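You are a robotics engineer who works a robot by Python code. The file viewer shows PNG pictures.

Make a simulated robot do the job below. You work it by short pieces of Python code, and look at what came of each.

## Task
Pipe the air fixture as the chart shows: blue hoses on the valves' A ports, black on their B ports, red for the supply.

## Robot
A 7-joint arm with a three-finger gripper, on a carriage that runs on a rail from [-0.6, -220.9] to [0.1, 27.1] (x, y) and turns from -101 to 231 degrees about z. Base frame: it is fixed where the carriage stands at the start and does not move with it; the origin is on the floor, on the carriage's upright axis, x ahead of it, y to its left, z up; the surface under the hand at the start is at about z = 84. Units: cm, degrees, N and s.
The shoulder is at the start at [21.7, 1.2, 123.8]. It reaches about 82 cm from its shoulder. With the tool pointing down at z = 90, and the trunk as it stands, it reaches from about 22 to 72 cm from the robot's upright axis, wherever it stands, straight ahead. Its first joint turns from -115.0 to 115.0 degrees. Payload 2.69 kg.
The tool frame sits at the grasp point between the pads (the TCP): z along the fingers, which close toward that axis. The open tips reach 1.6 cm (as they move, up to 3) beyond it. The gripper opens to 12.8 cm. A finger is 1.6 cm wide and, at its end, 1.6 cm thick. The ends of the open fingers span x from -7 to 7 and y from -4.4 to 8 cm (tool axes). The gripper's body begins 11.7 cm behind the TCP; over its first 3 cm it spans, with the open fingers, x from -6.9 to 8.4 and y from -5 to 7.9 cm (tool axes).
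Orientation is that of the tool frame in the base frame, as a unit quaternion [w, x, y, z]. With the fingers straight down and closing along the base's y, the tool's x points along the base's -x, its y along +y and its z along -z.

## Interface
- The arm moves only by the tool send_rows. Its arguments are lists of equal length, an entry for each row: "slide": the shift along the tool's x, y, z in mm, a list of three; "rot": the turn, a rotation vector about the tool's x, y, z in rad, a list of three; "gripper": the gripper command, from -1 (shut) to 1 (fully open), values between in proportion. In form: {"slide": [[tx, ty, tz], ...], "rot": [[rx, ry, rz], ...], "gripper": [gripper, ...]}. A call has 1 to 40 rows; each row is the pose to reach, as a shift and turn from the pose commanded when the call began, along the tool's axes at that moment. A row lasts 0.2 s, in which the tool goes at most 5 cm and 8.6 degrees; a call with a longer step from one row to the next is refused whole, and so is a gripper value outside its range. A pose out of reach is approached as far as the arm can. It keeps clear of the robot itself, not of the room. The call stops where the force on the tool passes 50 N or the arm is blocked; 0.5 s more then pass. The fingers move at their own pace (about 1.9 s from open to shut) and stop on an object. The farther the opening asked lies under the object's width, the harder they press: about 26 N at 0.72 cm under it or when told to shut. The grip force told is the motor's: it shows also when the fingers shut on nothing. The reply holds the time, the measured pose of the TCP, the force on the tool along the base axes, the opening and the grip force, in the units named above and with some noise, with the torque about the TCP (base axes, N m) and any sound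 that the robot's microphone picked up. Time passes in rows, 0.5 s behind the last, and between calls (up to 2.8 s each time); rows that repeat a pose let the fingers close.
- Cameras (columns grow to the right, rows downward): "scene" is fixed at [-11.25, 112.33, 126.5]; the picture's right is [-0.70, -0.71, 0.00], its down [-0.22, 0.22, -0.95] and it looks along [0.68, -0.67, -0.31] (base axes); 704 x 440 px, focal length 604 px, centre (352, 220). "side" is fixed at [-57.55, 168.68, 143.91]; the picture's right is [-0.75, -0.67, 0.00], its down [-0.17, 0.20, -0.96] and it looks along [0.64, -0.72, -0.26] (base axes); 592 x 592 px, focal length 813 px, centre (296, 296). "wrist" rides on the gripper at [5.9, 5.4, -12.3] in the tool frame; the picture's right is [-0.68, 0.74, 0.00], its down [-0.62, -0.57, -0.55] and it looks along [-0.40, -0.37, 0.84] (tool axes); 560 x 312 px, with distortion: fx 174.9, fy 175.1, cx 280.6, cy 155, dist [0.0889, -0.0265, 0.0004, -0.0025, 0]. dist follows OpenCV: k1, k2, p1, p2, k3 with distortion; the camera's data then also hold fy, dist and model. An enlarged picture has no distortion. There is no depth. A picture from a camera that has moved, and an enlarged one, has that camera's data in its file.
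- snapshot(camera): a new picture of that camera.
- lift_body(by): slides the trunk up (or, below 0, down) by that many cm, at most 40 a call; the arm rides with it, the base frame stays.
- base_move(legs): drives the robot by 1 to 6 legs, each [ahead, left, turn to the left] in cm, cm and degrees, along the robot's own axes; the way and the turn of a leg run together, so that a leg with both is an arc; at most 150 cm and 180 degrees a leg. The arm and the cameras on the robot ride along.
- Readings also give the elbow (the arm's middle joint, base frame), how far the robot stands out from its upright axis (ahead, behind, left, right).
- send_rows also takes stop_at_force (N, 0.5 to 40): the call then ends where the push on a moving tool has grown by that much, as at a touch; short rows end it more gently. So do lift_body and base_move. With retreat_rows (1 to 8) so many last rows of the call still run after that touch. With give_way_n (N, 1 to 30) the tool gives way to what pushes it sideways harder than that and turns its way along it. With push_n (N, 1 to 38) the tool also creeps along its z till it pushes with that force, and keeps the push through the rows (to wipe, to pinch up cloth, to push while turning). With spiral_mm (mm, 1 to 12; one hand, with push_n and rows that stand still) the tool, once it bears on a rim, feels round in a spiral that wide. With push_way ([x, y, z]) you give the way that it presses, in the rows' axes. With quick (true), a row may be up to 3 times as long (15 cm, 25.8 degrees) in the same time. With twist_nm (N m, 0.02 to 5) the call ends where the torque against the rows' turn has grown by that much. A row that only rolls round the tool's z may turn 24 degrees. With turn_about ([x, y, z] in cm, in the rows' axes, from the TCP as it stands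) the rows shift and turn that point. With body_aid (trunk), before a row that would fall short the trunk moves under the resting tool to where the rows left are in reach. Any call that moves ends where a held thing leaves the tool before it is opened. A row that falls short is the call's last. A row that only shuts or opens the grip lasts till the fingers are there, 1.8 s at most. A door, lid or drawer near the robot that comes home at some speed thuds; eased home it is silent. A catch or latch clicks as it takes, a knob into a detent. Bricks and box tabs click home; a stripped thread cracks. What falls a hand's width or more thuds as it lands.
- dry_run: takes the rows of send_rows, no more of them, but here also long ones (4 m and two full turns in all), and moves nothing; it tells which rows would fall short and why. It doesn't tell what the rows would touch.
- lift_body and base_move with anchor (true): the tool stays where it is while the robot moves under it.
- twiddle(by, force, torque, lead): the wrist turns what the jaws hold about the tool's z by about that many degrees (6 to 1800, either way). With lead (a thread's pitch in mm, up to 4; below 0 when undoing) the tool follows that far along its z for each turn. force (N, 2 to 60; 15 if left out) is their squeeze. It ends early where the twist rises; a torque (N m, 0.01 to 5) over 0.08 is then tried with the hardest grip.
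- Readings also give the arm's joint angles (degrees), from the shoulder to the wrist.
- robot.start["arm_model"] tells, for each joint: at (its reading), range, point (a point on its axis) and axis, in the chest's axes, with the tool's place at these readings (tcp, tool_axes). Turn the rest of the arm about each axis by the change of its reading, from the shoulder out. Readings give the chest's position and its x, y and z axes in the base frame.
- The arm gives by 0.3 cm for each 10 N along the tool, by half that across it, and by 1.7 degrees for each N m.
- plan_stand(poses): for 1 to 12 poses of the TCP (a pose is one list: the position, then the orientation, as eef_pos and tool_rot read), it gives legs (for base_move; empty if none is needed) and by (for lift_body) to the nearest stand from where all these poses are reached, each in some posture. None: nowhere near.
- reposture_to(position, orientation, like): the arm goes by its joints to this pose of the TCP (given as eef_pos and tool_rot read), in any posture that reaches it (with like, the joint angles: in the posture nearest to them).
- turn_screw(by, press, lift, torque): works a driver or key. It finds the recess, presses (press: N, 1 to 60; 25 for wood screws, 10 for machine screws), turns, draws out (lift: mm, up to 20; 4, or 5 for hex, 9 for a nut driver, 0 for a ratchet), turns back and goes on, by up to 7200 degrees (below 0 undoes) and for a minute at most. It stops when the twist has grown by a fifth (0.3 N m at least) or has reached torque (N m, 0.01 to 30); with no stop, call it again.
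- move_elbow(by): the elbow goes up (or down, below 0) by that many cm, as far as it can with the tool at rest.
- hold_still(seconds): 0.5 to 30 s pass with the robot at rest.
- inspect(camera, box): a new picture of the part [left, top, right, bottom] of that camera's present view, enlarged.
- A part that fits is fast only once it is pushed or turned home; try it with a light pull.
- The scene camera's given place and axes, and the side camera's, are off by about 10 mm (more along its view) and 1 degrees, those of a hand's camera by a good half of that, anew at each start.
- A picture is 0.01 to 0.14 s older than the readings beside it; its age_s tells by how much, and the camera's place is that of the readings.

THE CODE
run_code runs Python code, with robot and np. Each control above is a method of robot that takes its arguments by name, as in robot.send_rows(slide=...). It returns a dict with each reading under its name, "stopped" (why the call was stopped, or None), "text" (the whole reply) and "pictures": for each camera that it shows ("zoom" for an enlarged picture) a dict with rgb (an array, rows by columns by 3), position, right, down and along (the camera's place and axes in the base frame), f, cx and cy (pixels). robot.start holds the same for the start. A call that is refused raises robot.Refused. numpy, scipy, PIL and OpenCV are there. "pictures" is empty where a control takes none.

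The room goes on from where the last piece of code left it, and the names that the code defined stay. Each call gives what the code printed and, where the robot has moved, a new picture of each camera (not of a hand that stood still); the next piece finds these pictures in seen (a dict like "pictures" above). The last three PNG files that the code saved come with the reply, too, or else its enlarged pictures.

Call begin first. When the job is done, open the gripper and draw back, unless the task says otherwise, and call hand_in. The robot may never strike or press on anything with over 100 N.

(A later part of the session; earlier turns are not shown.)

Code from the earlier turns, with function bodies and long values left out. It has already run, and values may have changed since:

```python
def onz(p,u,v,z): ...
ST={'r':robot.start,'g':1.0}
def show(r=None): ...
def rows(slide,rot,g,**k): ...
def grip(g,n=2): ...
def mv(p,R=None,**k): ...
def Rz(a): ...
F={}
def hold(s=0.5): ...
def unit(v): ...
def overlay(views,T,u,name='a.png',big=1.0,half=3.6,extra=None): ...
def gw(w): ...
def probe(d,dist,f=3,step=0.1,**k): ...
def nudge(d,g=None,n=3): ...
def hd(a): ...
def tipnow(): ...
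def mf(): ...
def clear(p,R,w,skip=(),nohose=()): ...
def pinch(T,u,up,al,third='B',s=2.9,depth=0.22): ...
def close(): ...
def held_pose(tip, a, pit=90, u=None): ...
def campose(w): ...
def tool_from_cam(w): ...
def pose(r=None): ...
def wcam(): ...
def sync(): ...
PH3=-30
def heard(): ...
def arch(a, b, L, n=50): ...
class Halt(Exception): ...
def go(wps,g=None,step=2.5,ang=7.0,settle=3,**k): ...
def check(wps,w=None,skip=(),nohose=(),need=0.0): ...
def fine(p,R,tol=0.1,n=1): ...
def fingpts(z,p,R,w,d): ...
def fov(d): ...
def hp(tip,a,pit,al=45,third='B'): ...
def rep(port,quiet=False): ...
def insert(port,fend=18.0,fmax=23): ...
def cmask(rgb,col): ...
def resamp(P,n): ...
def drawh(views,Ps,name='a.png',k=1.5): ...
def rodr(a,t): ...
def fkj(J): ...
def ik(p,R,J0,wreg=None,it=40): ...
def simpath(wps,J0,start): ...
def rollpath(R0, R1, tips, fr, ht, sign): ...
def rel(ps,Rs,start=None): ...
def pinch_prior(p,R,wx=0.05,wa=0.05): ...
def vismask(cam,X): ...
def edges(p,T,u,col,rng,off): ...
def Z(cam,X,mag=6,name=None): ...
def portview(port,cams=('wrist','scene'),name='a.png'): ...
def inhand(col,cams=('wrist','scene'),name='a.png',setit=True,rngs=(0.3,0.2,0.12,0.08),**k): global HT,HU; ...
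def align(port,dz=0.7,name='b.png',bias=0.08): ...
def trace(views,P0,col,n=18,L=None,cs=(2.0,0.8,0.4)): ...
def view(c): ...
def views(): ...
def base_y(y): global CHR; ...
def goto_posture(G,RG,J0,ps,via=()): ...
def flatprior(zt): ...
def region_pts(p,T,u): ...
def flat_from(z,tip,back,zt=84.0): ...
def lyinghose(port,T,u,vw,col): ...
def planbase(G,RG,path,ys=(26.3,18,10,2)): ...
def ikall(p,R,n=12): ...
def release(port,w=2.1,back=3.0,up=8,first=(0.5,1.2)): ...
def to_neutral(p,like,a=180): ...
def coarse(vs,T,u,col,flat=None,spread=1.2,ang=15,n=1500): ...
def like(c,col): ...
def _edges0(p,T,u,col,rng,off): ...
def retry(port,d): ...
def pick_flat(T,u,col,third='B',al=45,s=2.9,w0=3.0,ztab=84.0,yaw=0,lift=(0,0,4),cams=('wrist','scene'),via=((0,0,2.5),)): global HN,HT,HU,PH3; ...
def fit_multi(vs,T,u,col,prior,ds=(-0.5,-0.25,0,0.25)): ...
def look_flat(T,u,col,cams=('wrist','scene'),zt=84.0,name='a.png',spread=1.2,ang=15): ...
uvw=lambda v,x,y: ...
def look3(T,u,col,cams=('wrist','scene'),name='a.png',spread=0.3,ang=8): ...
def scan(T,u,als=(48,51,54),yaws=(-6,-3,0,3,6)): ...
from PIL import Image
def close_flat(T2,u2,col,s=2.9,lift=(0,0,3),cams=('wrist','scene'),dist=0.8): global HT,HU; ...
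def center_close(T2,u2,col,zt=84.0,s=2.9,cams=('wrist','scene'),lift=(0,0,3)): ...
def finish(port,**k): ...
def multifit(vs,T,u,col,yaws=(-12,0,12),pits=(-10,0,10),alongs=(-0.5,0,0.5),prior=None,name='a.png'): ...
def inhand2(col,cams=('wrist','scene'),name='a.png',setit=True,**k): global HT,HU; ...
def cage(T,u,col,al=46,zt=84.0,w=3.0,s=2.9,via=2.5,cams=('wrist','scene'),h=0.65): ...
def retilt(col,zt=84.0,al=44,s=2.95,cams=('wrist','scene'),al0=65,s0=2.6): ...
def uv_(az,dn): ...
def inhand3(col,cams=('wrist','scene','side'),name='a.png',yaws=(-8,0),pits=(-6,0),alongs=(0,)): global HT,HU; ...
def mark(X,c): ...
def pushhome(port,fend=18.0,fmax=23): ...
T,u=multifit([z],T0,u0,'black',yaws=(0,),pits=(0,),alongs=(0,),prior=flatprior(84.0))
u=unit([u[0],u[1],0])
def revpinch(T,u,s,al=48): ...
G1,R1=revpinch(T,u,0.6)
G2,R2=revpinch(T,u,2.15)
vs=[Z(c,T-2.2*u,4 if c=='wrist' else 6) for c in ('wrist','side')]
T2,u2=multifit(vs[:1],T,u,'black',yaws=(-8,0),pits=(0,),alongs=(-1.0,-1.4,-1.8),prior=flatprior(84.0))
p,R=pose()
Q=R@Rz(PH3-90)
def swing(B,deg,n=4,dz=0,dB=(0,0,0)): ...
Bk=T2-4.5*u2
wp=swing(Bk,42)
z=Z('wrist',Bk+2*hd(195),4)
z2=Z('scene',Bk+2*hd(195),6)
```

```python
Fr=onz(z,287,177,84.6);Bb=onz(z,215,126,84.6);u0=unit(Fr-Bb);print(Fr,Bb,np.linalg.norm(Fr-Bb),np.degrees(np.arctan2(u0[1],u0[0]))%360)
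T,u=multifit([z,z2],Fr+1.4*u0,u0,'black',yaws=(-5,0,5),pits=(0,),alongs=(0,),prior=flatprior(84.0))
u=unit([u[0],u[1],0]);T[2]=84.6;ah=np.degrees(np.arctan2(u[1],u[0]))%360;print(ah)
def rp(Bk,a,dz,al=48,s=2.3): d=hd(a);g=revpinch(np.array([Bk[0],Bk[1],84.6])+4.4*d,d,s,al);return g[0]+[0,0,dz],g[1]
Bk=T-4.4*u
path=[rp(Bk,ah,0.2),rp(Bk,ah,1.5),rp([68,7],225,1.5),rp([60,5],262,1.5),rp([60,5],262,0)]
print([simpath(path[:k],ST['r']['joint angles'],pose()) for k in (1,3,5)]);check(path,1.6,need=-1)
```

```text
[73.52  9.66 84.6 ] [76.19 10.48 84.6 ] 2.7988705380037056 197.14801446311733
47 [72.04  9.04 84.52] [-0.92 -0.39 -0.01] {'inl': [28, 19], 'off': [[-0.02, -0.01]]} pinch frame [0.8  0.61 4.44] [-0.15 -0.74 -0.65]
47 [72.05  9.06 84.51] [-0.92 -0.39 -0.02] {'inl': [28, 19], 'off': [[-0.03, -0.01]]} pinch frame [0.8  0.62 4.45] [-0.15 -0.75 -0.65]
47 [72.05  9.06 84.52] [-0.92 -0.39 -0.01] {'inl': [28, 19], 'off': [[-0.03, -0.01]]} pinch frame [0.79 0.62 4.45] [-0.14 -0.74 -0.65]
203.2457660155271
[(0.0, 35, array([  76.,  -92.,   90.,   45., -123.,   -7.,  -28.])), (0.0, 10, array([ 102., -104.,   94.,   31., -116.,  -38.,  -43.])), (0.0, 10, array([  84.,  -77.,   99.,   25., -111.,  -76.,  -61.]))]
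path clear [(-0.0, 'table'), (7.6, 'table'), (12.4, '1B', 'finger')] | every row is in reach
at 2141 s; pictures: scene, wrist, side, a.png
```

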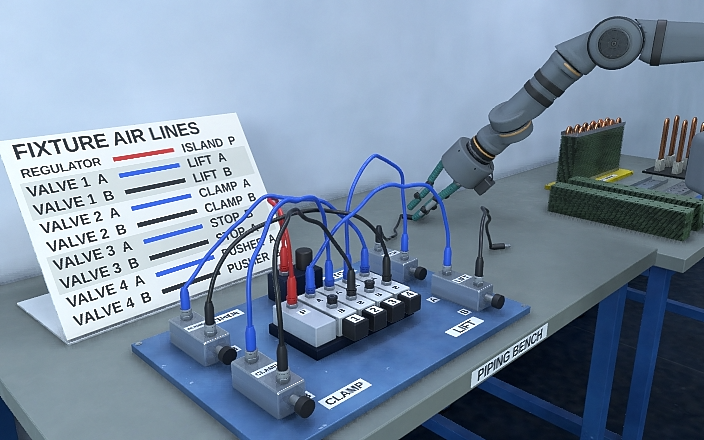

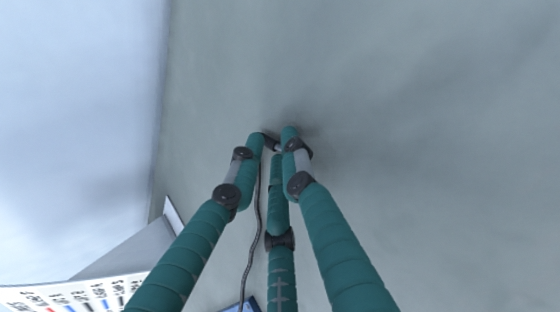

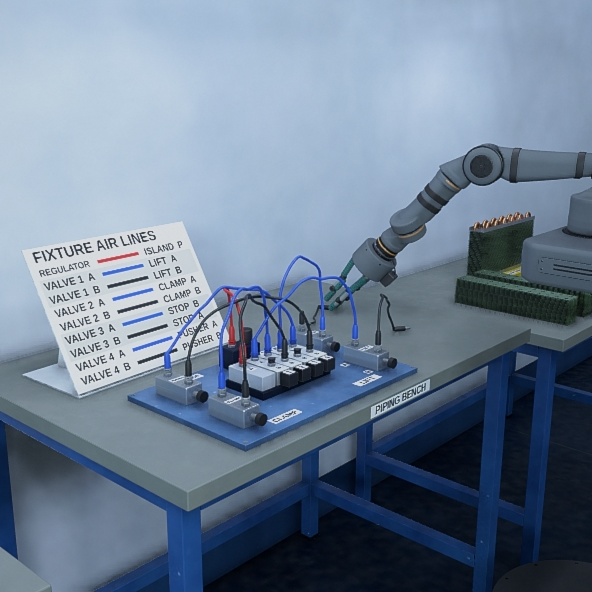

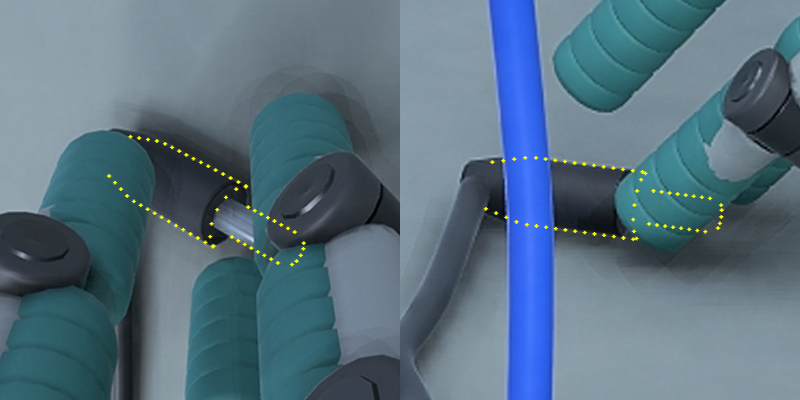

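```python
print(ST['r'].get('elbow'))
sync();wp=[rp(Bk,ah,0.25,s=0.6),rp(Bk,ah,0.25,s=2.2)]
grip(gw(2.7),2);go(wp,step=0.25,ang=2,stop_at_force=4);hold()
z=Z('wrist',T-2.2*u,4);z2=Z('scene',T-2.2*u,6);_=overlay([z,z2],T,u,'b.png')
probe([0,0,-1],0.7,2.5,0.06);nudge([0,0,-0.04]);rows([[0,0,0]]*3,[[0,0,0]]*3,[-1]*3);show()
if ST['r']['width']>1.3:
    p,R=sync();mv(p+[0,0,1.3],R,step=0.5);hold();p,R=sync()
    z=Z('wrist',T-2.2*u+[0,0,1.3],4);z2=Z('scene',T-2.2*u+[0,0,1.3],6);_=overlay([z,z2],T+[0,0,1.3],u,'a.png')
```

```text
[36.71, -1.49, 123.86]
t 2148.9 p [72.74  9.45 87.32] z [ 0.61  0.27 -0.74] y [ 0.   -0.94 -0.34] F [-0.6, 0.1, 0.6] T [0.04, -0.01, 0.01] w 1.62 ff 25.7 J [77.9, -92.8, 85.2, 49.4, -122.5, -7.7, -29.3] stop None {}
at 2151 s; pictures: scene, wrist, side, b.png, a.png
```

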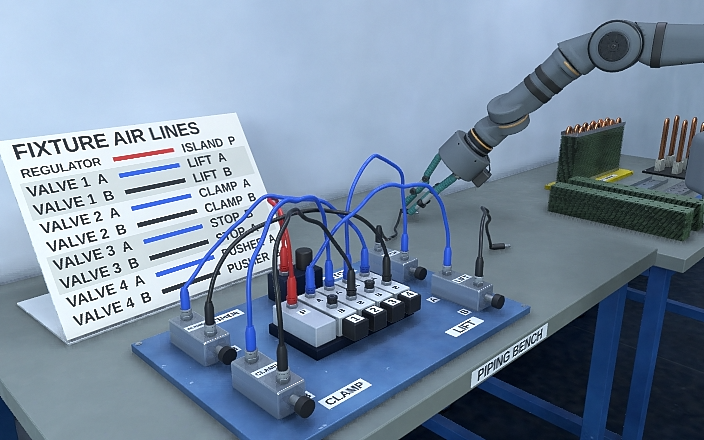

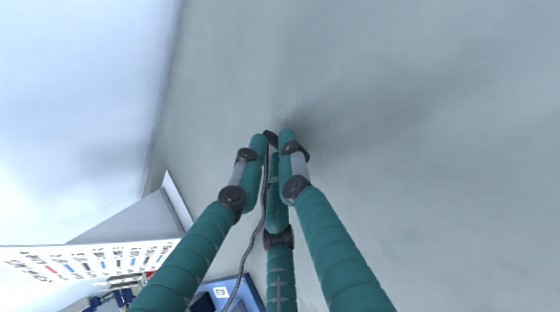

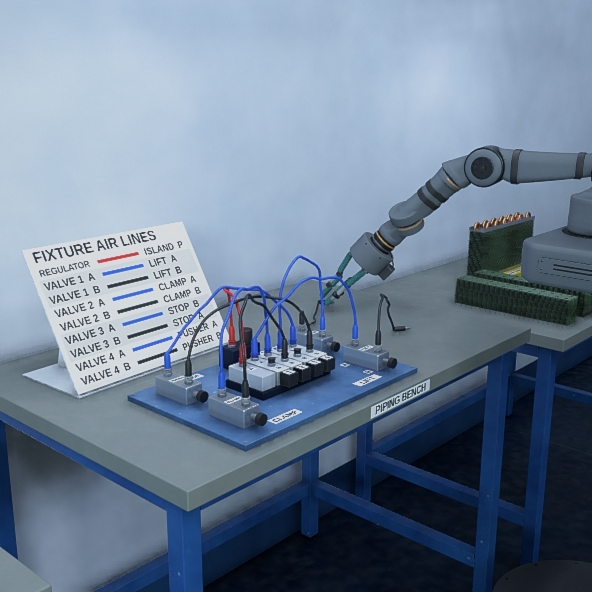

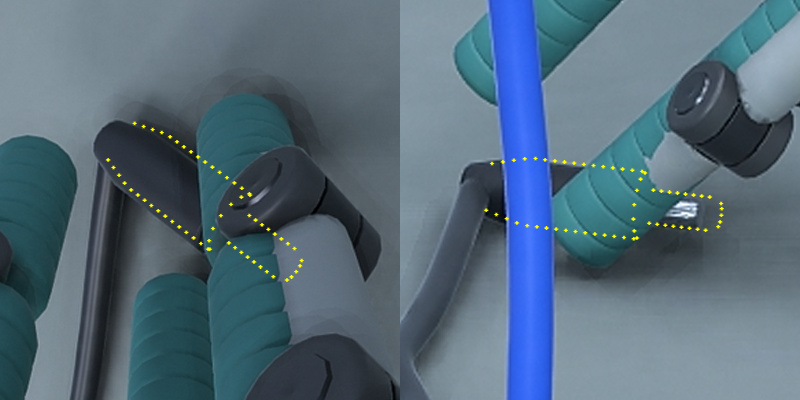

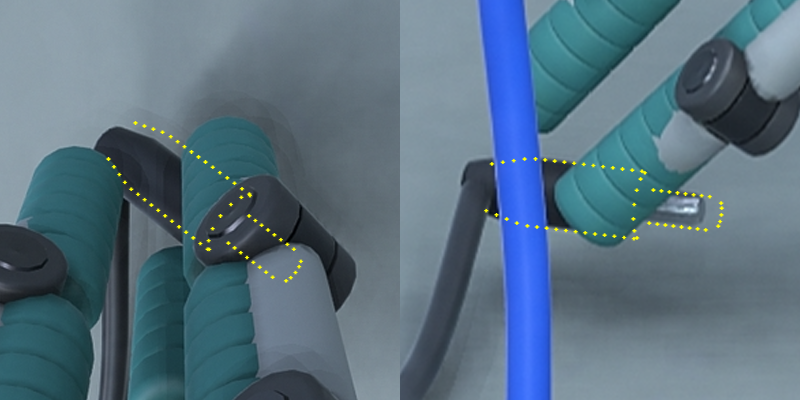

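```python
sync();path=[rp([68.3,6.7],228,1.4,s=2.2),rp([63,5.2],250,1.4,s=2.2),rp([59.5,4.8],268,1.2,s=2.2),rp([59.5,4.8],268,0.45,s=2.2)]
print(simpath(path,ST['r']['joint angles'],pose()));check(path,1.6)
go(path,step=0.7,ang=3,stop_at_force=5);hold();show();print(ST['r'].get('elbow'))
probe([0,0,-1],0.7,2.0,0.06);nudge([0,0,0.1]);grip(gw(2.8),2)
p,R=sync();h=unit([R[0,2],R[1,2],0]);wp=[(p+[0,0,1.5],R),(p+[0,0,7]+h,R)];check(wp,2.8,need=-0.3);go(wp,step=0.7,stop_at_force=5);hold();vw=views()
```

```text
(0.01, 14, array([  77.,  -69.,   98.,   25., -111.,  -82.,  -64.]))
path clear [(0.45, 'table'), (8.3, 'table'), (12.4, '1B', 'finger')] | every row is in reach
t 2159.1 p [59.56  1.33 87.72] z [ 0.03  0.67 -0.74] y [ 0.85 -0.41 -0.33] F [-1.1, -0.3, 0.4] T [-0.01, -0.02, -0.01] w 1.62 ff 25.7 J [78.6, -70.8, 91.7, 32.8, -111.0, -80.2, -64.9] stop None {}
[37.71, -14.68, 118.8]
path clear [(0.8, 'table'), (8.8, 'table'), (12.3, '1B', 'finger')] | every row is in reach
at 2167 s; pictures: scene, wrist, side
```

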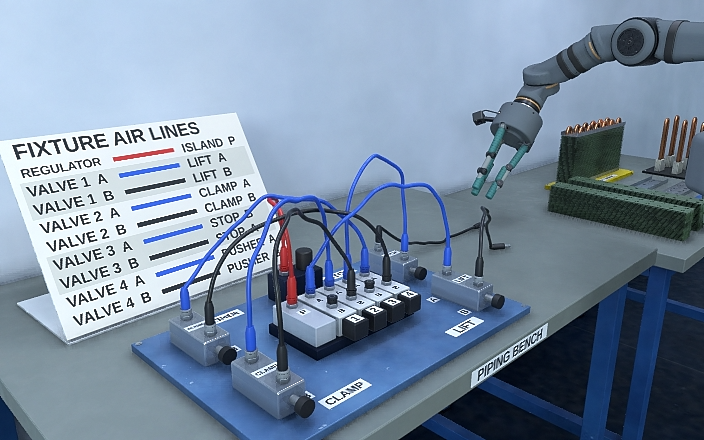

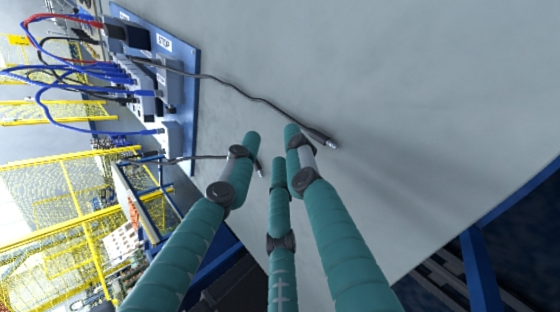

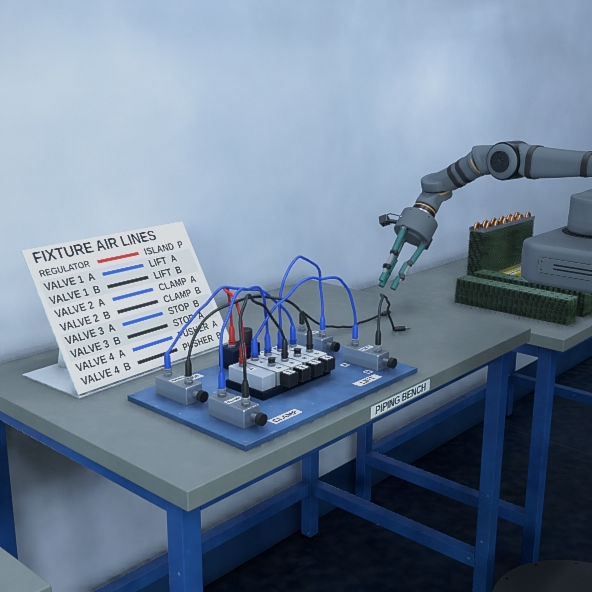

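```python
T0,u0=flat_from(vw[0],(338,148.5),(311,132));print(T0,u0);a0=np.degrees(np.arctan2(u0[1],u0[0]))%360
wp=[hp([68,9,98],50,0),hp([76,9,96],5,0),hp([72,6,98],320,15),hp(T0+[0,0,8.5],a0,15)]
G,RG=pinch(T0,u0,[0,0,1],45,'B')
print([simpath(wp[:k],ST['r']['joint angles'],pose()) for k in (1,2,3,4)]);check(wp+[(G+[0,0,0.6],RG)],3.0)
go(wp,g=gw(3.0),step=2,ang=6,stop_at_force=6);hold();show()
T,u,vs=look_flat(T0,u0,'black',spread=0.8,ang=12)
```

```text
len 4.08
[59.46  0.74 84.6 ] [-0.02 -1.    0.  ]
[(0.0, 8, array([ 104., -105.,   75.,   48., -111.,  -45.,  -47.])), (0.01, 7, array([  73.,  -96.,   66.,   76., -115.,   16.,  -29.])), (0.01, 7, array([ 22., -49.,  51.,  88., -59.,  45., -57.])), (0.01, 7, array([ 20., -46.,  60.,  83., -50.,  66., -28.]))]
path clear [(0.33, 'table'), (7.2, 'table'), (8.3, '1B', 'finger')] | every row is in reach
t 2181.8 p [59.86  4.22 96.53] z [-0.   -0.5  -0.86] y [-0.86  0.44 -0.26] F [0.1, 0.8, 0.4] T [-0.03, -0.01, 0.01] w 3.04 ff 0.1 J [23.7, -50.2, 58.3, 80.4, -50.6, 71.0, -31.5] stop None {}
coarse 0.56
tip [59.56  0.78 84.55] u [-0.   -1.   -0.01] {'inl': [60, 34], 'off': [[-0.03, -0.01]]}
at 2182 s; pictures: scene, wrist, side, a.png
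```

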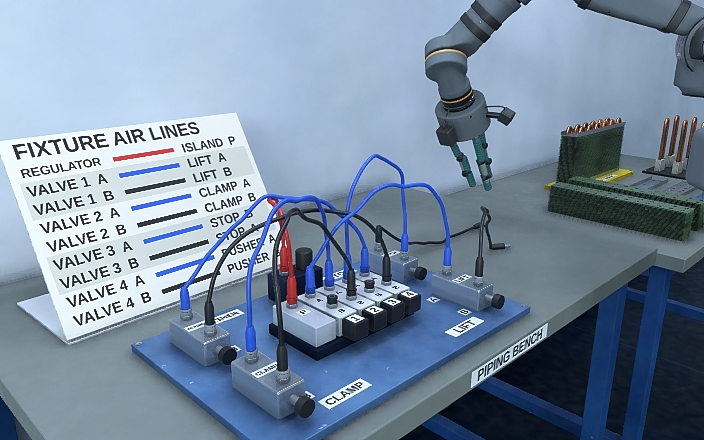

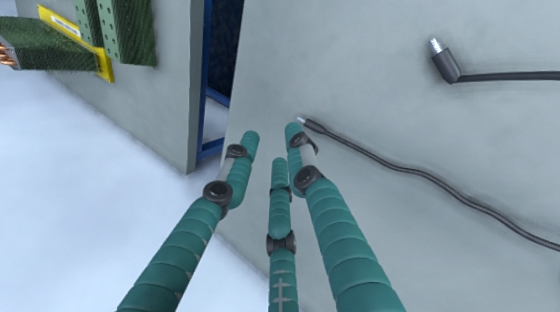

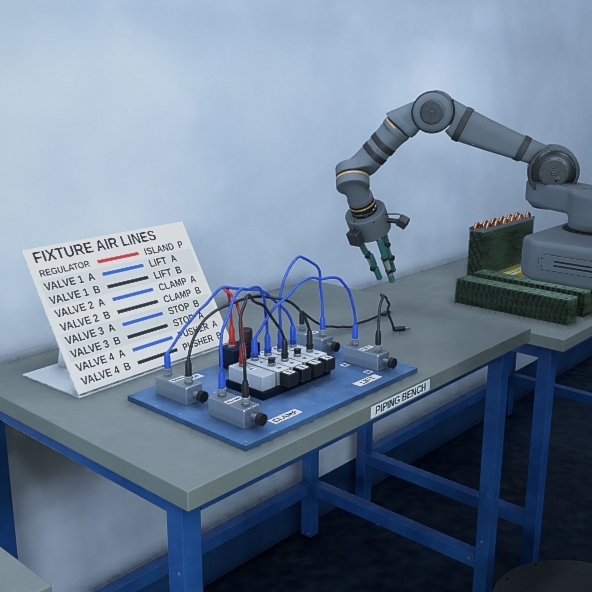

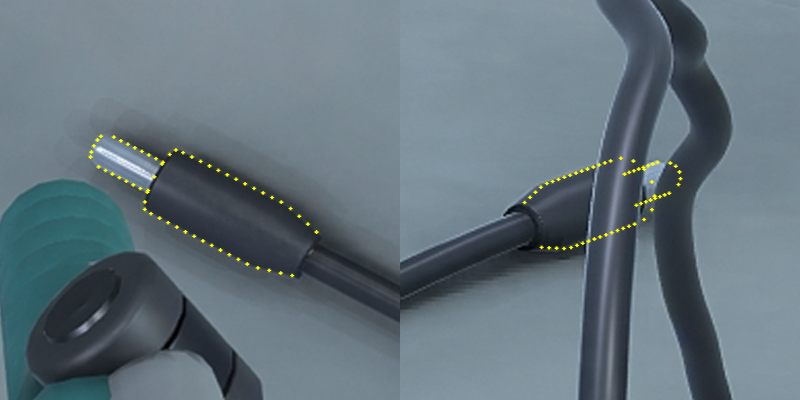

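```python
T2,u2=cage(T,u,'black',al=44)
if np.linalg.norm((T2-T)[:2])<0.45 and u2@u>0.99:
    im=center_close(T2,u2,'black',s=2.95,lift=(0,0.5,4))
```

```text
path clear [(0.37, 'table'), (7.0, 'table'), (8.2, '1B', 'finger')] | every row is in reach
52 [59.5   0.93 84.64] [-0.   -1.    0.01] {'inl': [36, 16], 'off': [[-0.02, -0.04]]} pinch frame [-0.08 -1.3   2.85] [0.01 0.7  0.71]
50 [59.5   0.92 84.64] [ 0.   -1.    0.01] {'inl': [36, 14], 'off': [[-0.02, -0.04]]} pinch frame [-0.08 -1.3   2.85] [0.01 0.71 0.71]
49 [59.5   0.93 84.64] [-0.   -1.    0.01] {'inl': [36, 13], 'off': [[-0.02, -0.04]]} pinch frame [-0.08 -1.3   2.85] [0.01 0.71 0.71]
centre by [-0.08  0.33  0.  ] height 0.4907834983757198
touch [59.49  5.27 87.25] [-0.35  0.57  3.2 ]
t 2192.0 p [59.52  5.37 87.18] z [-0.01 -0.72 -0.7 ] y [-0.86  0.36 -0.36] F [0.2, -0.2, 0.1] T [0.0, 0.0, 0.0] w 1.59 ff 25.3 J [8.8, -39.7, 82.4, 63.8, -64.0, 81.0, -23.8] stop None {}
tip [59.41  1.34 88.55] u [ 0.02 -1.   -0.02] {'inl': [29, 14], 'off': [[-0.05, 0.02]]} | pinch pt [ 0.01 -0.66  2.97] u [0.02 0.68 0.73] angle 43.1 moved [ 0.03 -0.08  0.12]
at 2194 s; pictures: scene, wrist, side, b.png, a.png
```

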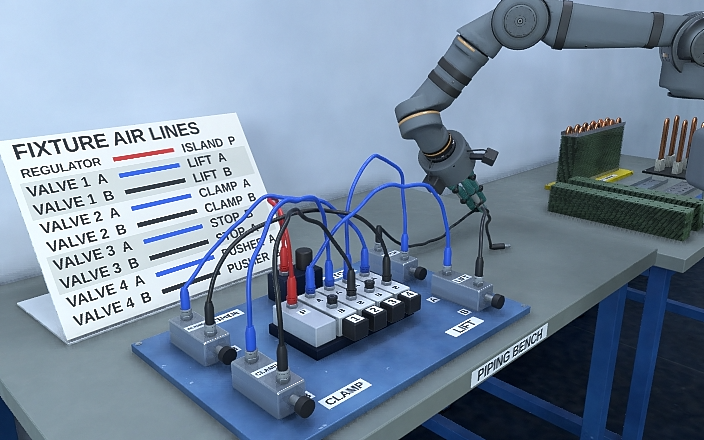

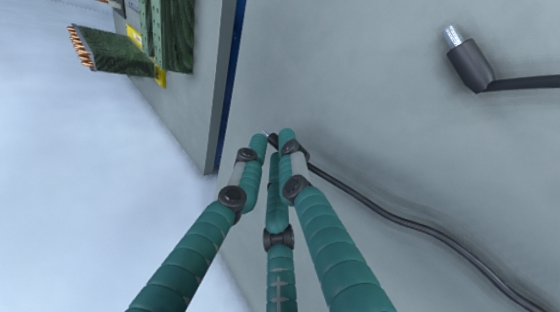

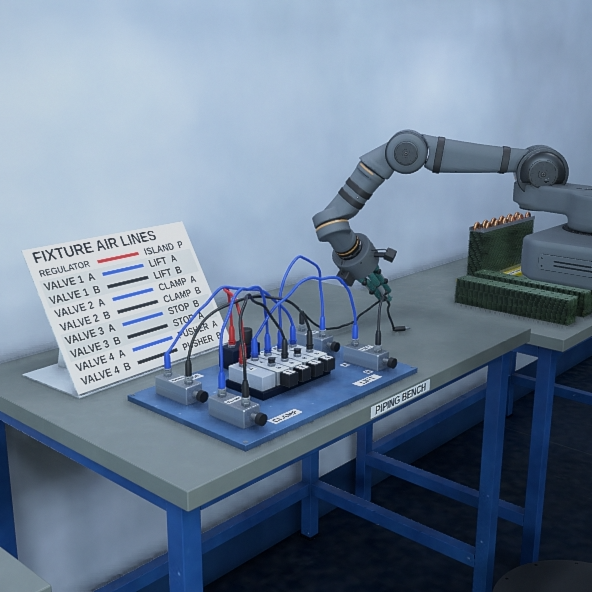

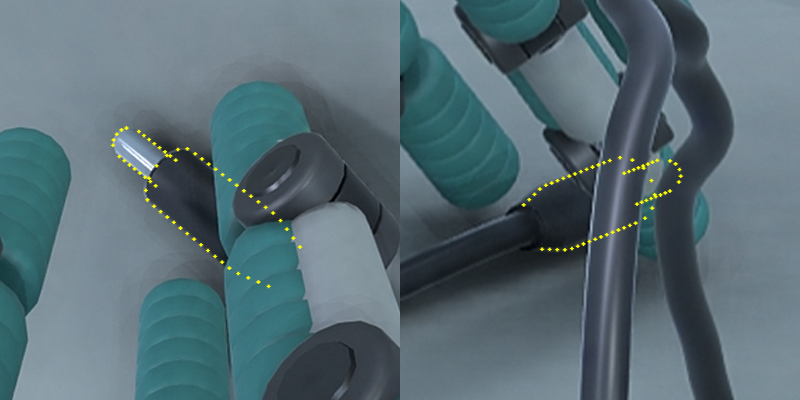

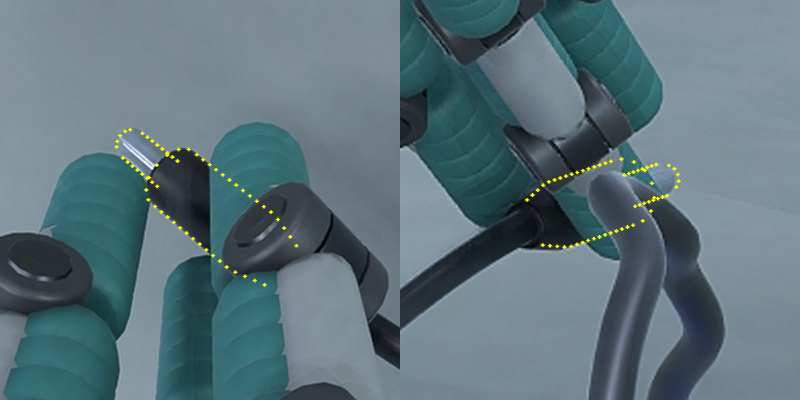

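```python
wp=[held_pose([57,7,101],265,5),held_pose([50,12,113],240,22)];print(simpath(wp,ST['r']['joint angles'],pose()));check(wp,1.6)
go(wp,step=1.2,ang=4,stop_at_force=4);base_y(17);hold();sync();show()
inhand3('black',yaws=(0,),pits=(0,4))
```

```text
(0.0, 49, array([  7., -38.,  37.,  73., -48., 115., -35.]))
path clear [(4.9, 'table'), (11.4, 'table'), (10.5, '1B', 'body')] | every row is in reach
base [0.12, 17.26, 0.7] None
t 2209.5 p [ 51.98  27.99 116.95] z [-0.24 -0.35 -0.91] y [-0.52  0.83 -0.19] F [-0.8, -0.4, -0.1] T [0.0, -0.02, 0.0] w 1.59 ff 26.3 J [3.3, -32.5, 34.7, 71.5, -51.1, 119.1, -39.4] stop None {}
125 [ 50.    25.09 113.02] [-0.48 -0.81 -0.35] {'inl': [32, 46, 47], 'off': [[-0.1, 0.03], [-0.09, 0.0]]} pinch frame [ 0.01 -0.67  2.96] [0.01 0.7  0.71]
125 [ 50.    25.09 113.02] [-0.48 -0.81 -0.35] {'inl': [32, 46, 47], 'off': [[-0.1, 0.03], [-0.09, 0.0]]} pinch frame [ 0.01 -0.67  2.96] [0.01 0.7  0.71]
angle 44.6 moved [ 0.05  0.01 -0.06]
at 2210 s; pictures: scene, wrist, side, a.png
```

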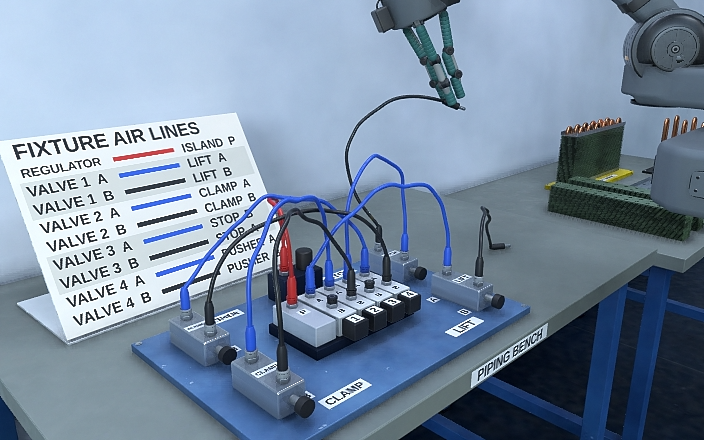

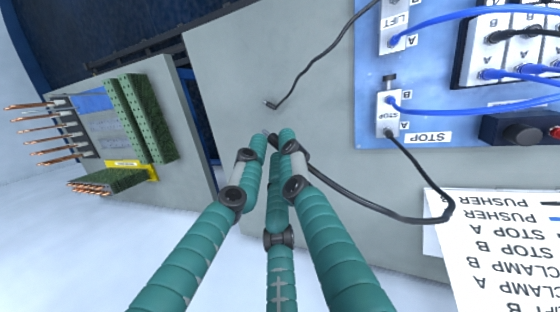

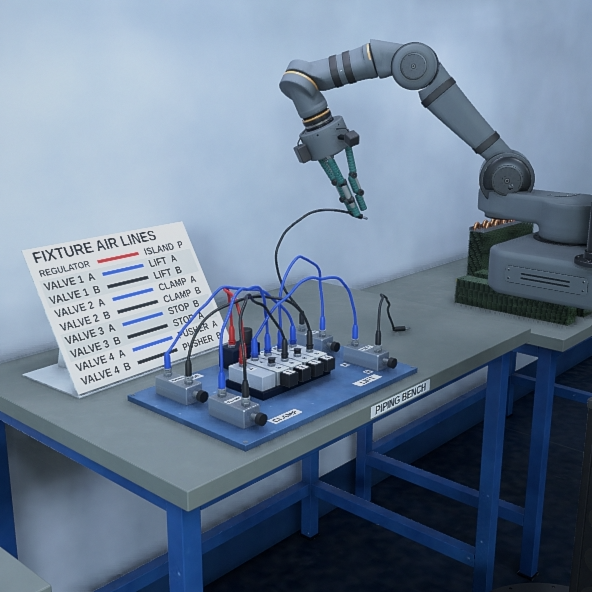

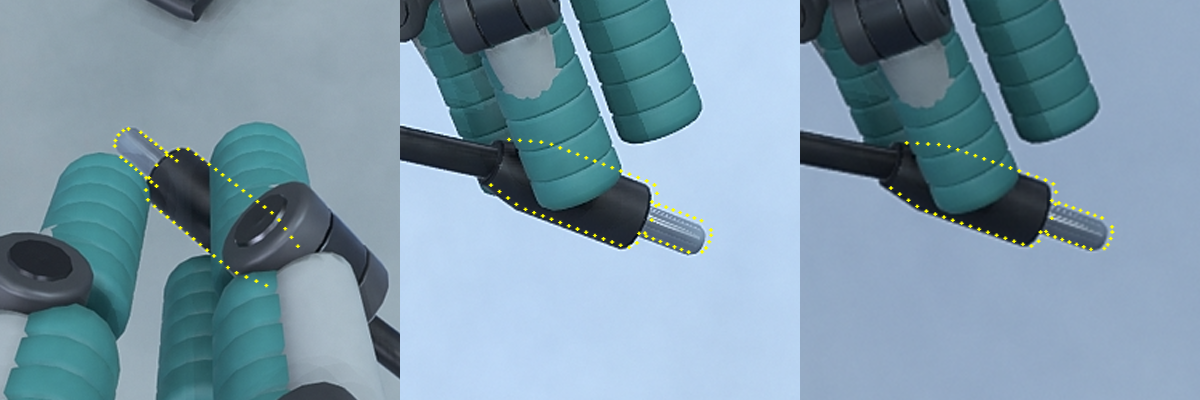

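```python
for a in (165,175,185,195): print(a,clear(*held_pose(F['3B']-[0,0,1.4],a),2.1,skip=('3B',)))
wp=[held_pose([41,28,110],215,30),held_pose([34,38,108],195,42),held_pose([34,48,105],185,62)]
wp2=[held_pose([36,53.5,99],178,85),held_pose([39,54.2,94.5],176,90),held_pose(F['3B']+[0,0,1.7],176),held_pose(F['3B']-[0,0,2],176)]
print(simpath(wp+wp2,ST['r']['joint angles'],pose()));check(wp+wp2,1.6,need=-1)
go(wp,step=1.0,ang=4,stop_at_force=4);hold(1);show();print(mf())
```

```text
165 ((0.56, 'f3B'), (11.8, 'sol'), (0.9, '2B', 'finger'))
175 ((0.56, 'f3B'), (12.4, 'sol'), (1.1, '2B', 'finger'))
185 ((0.56, 'f3B'), (12.6, 'sol'), (1.0, '4B', 'finger'))
195 ((0.54, 's4B'), (10.9, 'sLIFTB'), (0.5, '4B', 'finger'))
(0.0, 2, array([  4., -92.,  66.,  95., -85.,  57., 169.]))
path clear [(0.32, 'f3B'), (12.0, 'sol'), (0.5, '4B', 'finger')] | every row is in reach
t 2223.8 p [ 33.98  48.02 110.14] z [ 0.29  0.04 -0.96] y [0.4  0.9  0.16] F [-0.1, 0.8, -0.3] T [-0.01, 0.02, 0.01] w 1.59 ff 25.8 J [-7.4, -72.7, 11.0, 125.1, -37.1, 47.9, 111.3] stop None {}
[-0.07  0.17 -0.11]
at 2224 s; pictures: scene, wrist, side
```

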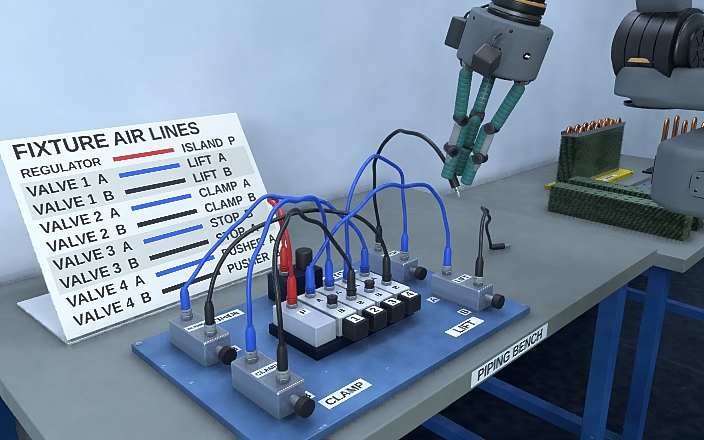

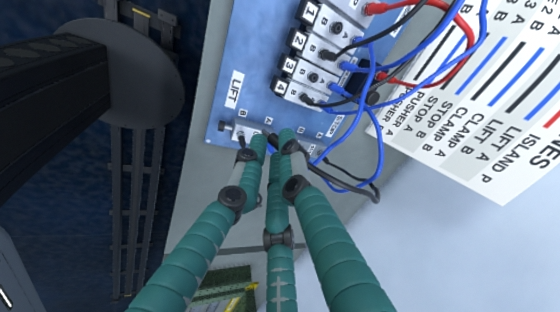

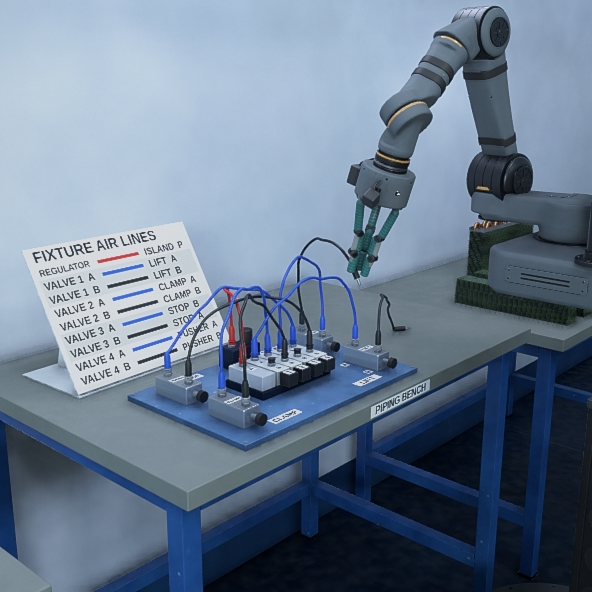

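```python
sync()
print(pose())
print(tipnow())
import inspect as _ins
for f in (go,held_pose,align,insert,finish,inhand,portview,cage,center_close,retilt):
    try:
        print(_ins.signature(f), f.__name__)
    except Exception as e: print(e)
```

```text
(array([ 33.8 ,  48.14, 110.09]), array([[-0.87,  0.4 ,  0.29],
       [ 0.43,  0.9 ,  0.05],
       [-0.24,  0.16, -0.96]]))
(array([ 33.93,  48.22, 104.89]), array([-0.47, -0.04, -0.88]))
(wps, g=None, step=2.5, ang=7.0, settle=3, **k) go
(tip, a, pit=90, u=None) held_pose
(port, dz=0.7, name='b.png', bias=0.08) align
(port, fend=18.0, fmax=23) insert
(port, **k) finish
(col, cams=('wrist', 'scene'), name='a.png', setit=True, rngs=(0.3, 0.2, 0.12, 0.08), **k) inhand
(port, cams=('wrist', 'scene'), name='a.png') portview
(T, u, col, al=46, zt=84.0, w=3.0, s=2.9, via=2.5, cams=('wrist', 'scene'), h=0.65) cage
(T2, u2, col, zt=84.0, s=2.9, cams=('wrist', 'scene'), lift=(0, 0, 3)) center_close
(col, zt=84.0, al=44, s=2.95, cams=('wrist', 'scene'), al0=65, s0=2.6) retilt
at 2224 s; pictures: none, as the robot has not moved
```

```python
r=go([held_pose([36,53.5,99],178,85)],stop_at_force=5)
print(r['stopped'], r.get('force'), tipnow(), r.get('joints'))
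print(r['text'][:900])
```

```text
None None (array([36.19, 53.33, 99.17]), array([-0.09,  0.  , -1.  ])) None
time_s: 2227.9
eef_pos: [34.06, 53.36, 103.92]
tool_rot: [0.325, 0.254, 0.906, 0.089]
wrist_force: [-0.4, 0.0, 0.3]
mean force: [-0.26, 0.19, -0.17]
torque: [-0.01, 0.0, 0.03]
width: 1.59
finger_force: 25.7
joint angles: [-11.7, -86.4, 36.0, 117.6, -70.7, 58.1, 160.1]
elbow: [18.53, 40.33, 144.7]
joints allow a turn about the tool's z of: [40.0, -350.0]
trunk travel left (down, up): [-85.5, 13.5]
robot x, y, heading: [0.12, 17.26, 0.7]
stands out: [37.7, 21.9, 46.0, 259.4]
chest position: [-0.01, 17.28, 123.59]
chest axes: [[0.9999, 0.0115, 0.0], [-0.0115, 0.9999, -0.0001], [0.0, 0.0001, 1.0]]
at 2228 s; pictures: scene, wrist, side
```

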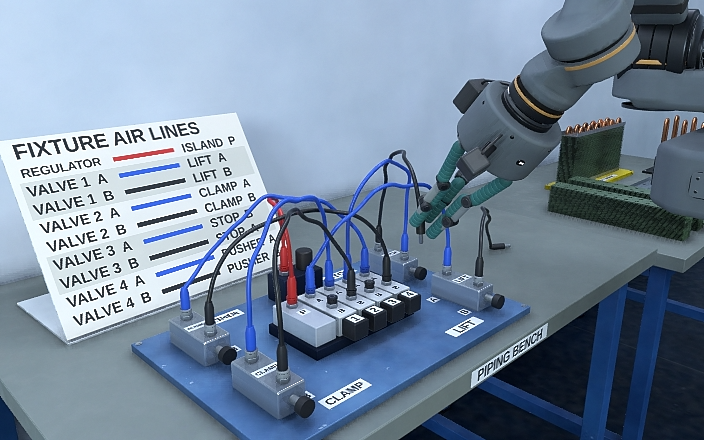

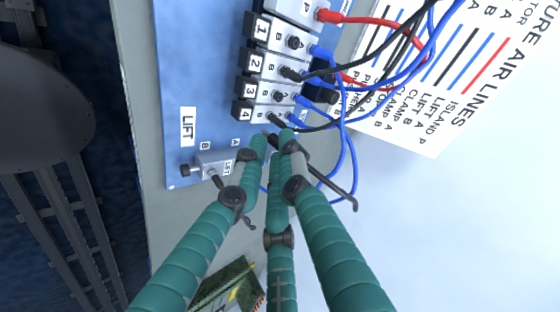

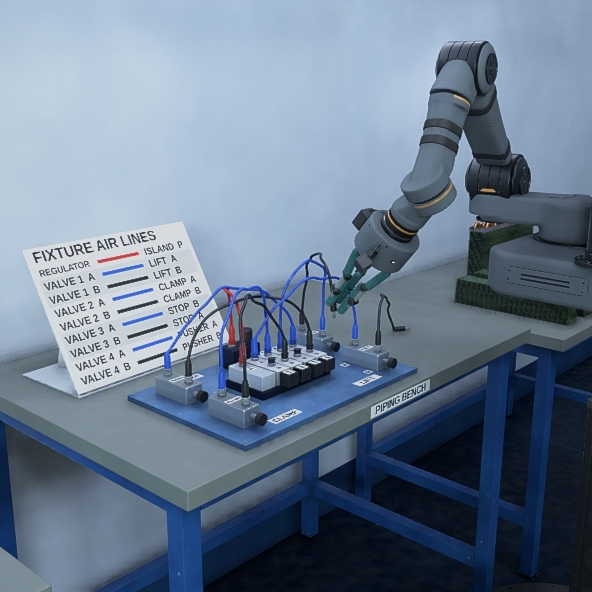

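```python
r=go([held_pose([39,54.2,94.5],176,90)],stop_at_force=5)
print(r['stopped'], tipnow()); print([l for l in r['text'].split('\n') if 'force' in l or 'joint angles' in l])
import inspect as _i
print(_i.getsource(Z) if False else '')
z1=robot.inspect(camera='scene',box=[300,130,480,330])
```

```text
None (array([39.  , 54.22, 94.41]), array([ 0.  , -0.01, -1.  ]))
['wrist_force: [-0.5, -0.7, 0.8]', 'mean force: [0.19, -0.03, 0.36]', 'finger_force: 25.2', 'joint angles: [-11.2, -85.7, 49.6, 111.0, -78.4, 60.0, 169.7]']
at 2231 s; pictures: scene, wrist, side, 2348_zoom.png
```

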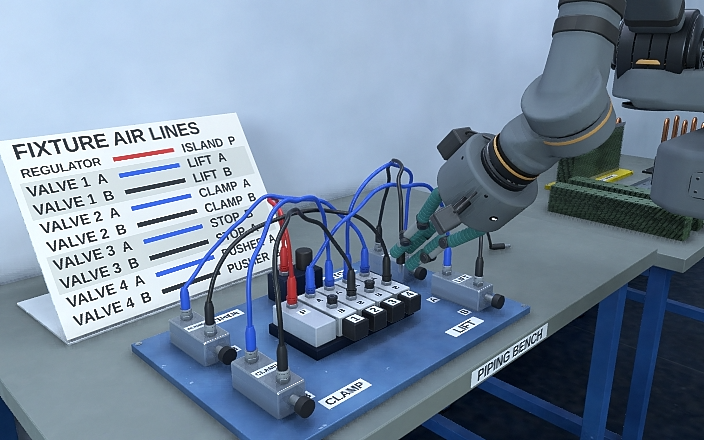

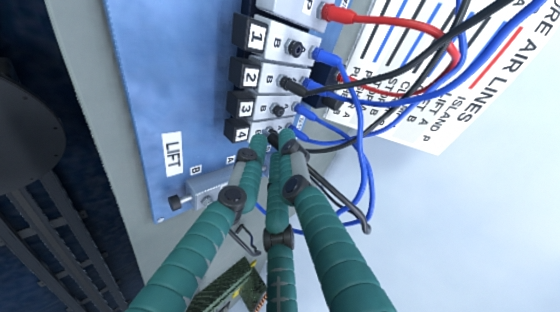

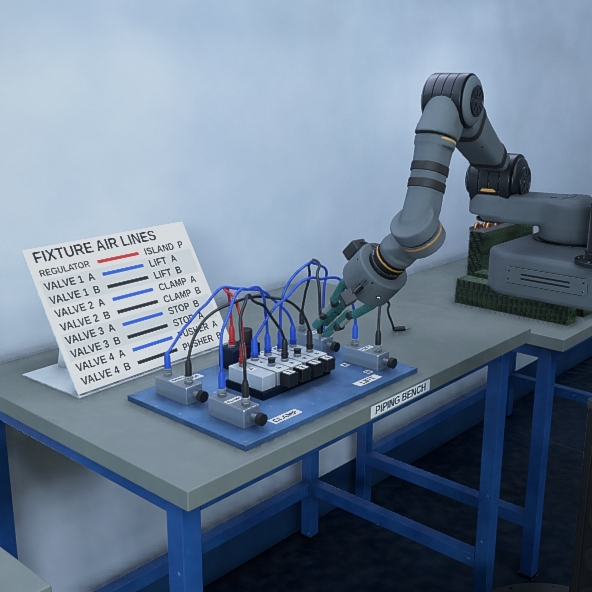

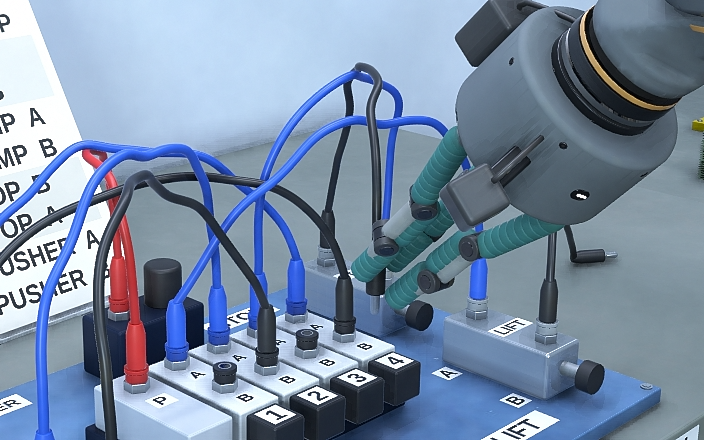

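```python
print([ (j.get('range')) for j in robot.start['arm_model']['joints']] if isinstance(robot.start['arm_model'],dict) and 'joints' in robot.start['arm_model'] else robot.start['arm_model'])
r=robot.move_elbow(by=-4)
print([l for l in r['text'].split('\n') if 'force' in l or 'joint angles' in l or 'elbow' in l])
hold(0.6); sync(); print(tipnow())
```

```text
{'at': [-4.49, 10.68, 24.94, 91.83, -20.83, 74.52, -27.02], 'range': [[-112.0, 112.0], [-135.0, 135.0], [-18.0, 155.0], [2.0, 147.0], [-164.0, 164.0], [-164.0, 164.0], [-172.0, 172.0]], 'point': [[6.0, 0.0, -10.0], [21.65, 1.23, -2.0], [21.65, 1.23, 0.0], [36.86, -0.42, 24.56], [45.05, -1.31, 24.34], [59.12, -2.84, 17.2], [59.12, -2.83, 10.2]], 'axis': [[0.0, 0.0, -1.0], [0.0, 0.0, -1.0], [0.1078, 0.9942, 0.0], [0.1078, 0.9942, 0.0], [0.8876, -0.0963, -0.4504], [0.3934, 0.7714, -0.5001], [-0.0001, 0.0001, -1.0]], 'slides': [False, False, False, False, False, False, False], 'tcp': [59.12, -2.83, -10.8], 'tool_axes': [[-1.0, 0.0, 0.0001], [0.0, 1.0, 0.0001], [-0.0001, 0.0001, -1.0]]}
['wrist_force: [0.5, 0.0, 0.1]', 'finger_force: 26.0', 'joint angles: [-11.2, -85.7, 49.6, 111.0, -78.4, 60.0, 169.6]', 'elbow: [18.13, 44.65, 139.54]']
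(array([38.92, 54.  , 94.2 ]), array([ 0.  , -0.01, -1.  ]))
at 2233 s; pictures: scene, wrist, side
```

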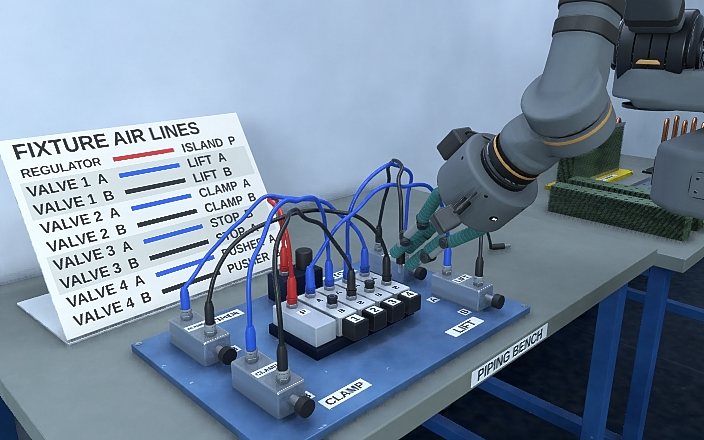

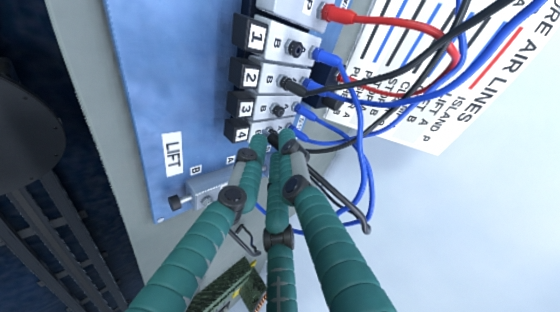

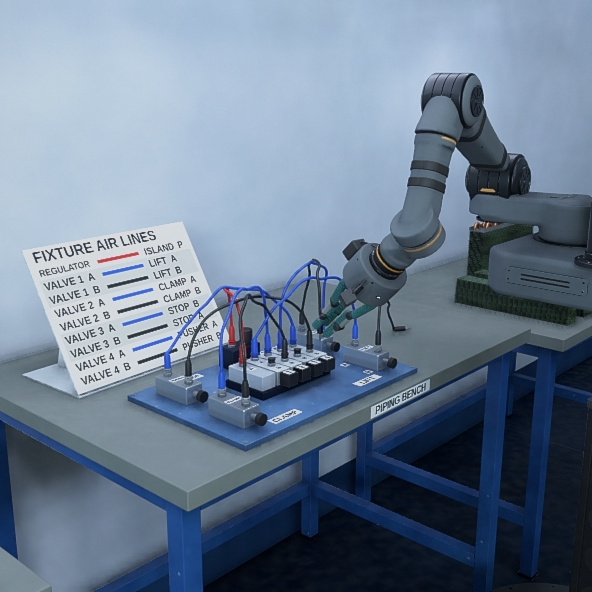

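```python
print(r['text'])
import inspect as _i
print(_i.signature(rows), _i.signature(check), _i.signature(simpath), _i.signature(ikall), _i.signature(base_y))
for a in (176,180,185):
    wps=[held_pose(F['3B']+[0,0,1.7],a),held_pose(F['3B']+[0,0,-1.8],a)]
    try:
        print(a, check(wps))
    except Exception as e: print('err',e)
```

```text
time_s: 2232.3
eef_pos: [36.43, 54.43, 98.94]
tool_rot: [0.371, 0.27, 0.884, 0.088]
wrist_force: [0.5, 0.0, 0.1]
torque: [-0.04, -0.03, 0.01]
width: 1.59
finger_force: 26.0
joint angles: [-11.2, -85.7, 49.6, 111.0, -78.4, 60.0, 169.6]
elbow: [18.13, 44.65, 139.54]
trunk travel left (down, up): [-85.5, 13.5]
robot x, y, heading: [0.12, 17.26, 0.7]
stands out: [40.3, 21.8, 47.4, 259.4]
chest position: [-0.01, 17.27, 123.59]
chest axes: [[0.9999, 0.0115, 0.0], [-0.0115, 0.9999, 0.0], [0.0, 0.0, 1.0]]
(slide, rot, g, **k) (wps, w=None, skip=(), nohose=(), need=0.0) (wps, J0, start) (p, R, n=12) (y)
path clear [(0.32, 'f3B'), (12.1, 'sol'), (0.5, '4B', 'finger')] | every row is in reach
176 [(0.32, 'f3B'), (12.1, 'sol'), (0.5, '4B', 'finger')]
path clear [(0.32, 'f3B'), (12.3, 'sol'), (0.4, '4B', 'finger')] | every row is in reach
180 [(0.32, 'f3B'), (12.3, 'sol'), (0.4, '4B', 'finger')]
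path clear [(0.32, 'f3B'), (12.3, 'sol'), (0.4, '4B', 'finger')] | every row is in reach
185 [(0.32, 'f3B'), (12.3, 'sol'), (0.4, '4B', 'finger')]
at 2233 s; pictures: scene, wrist, side
```

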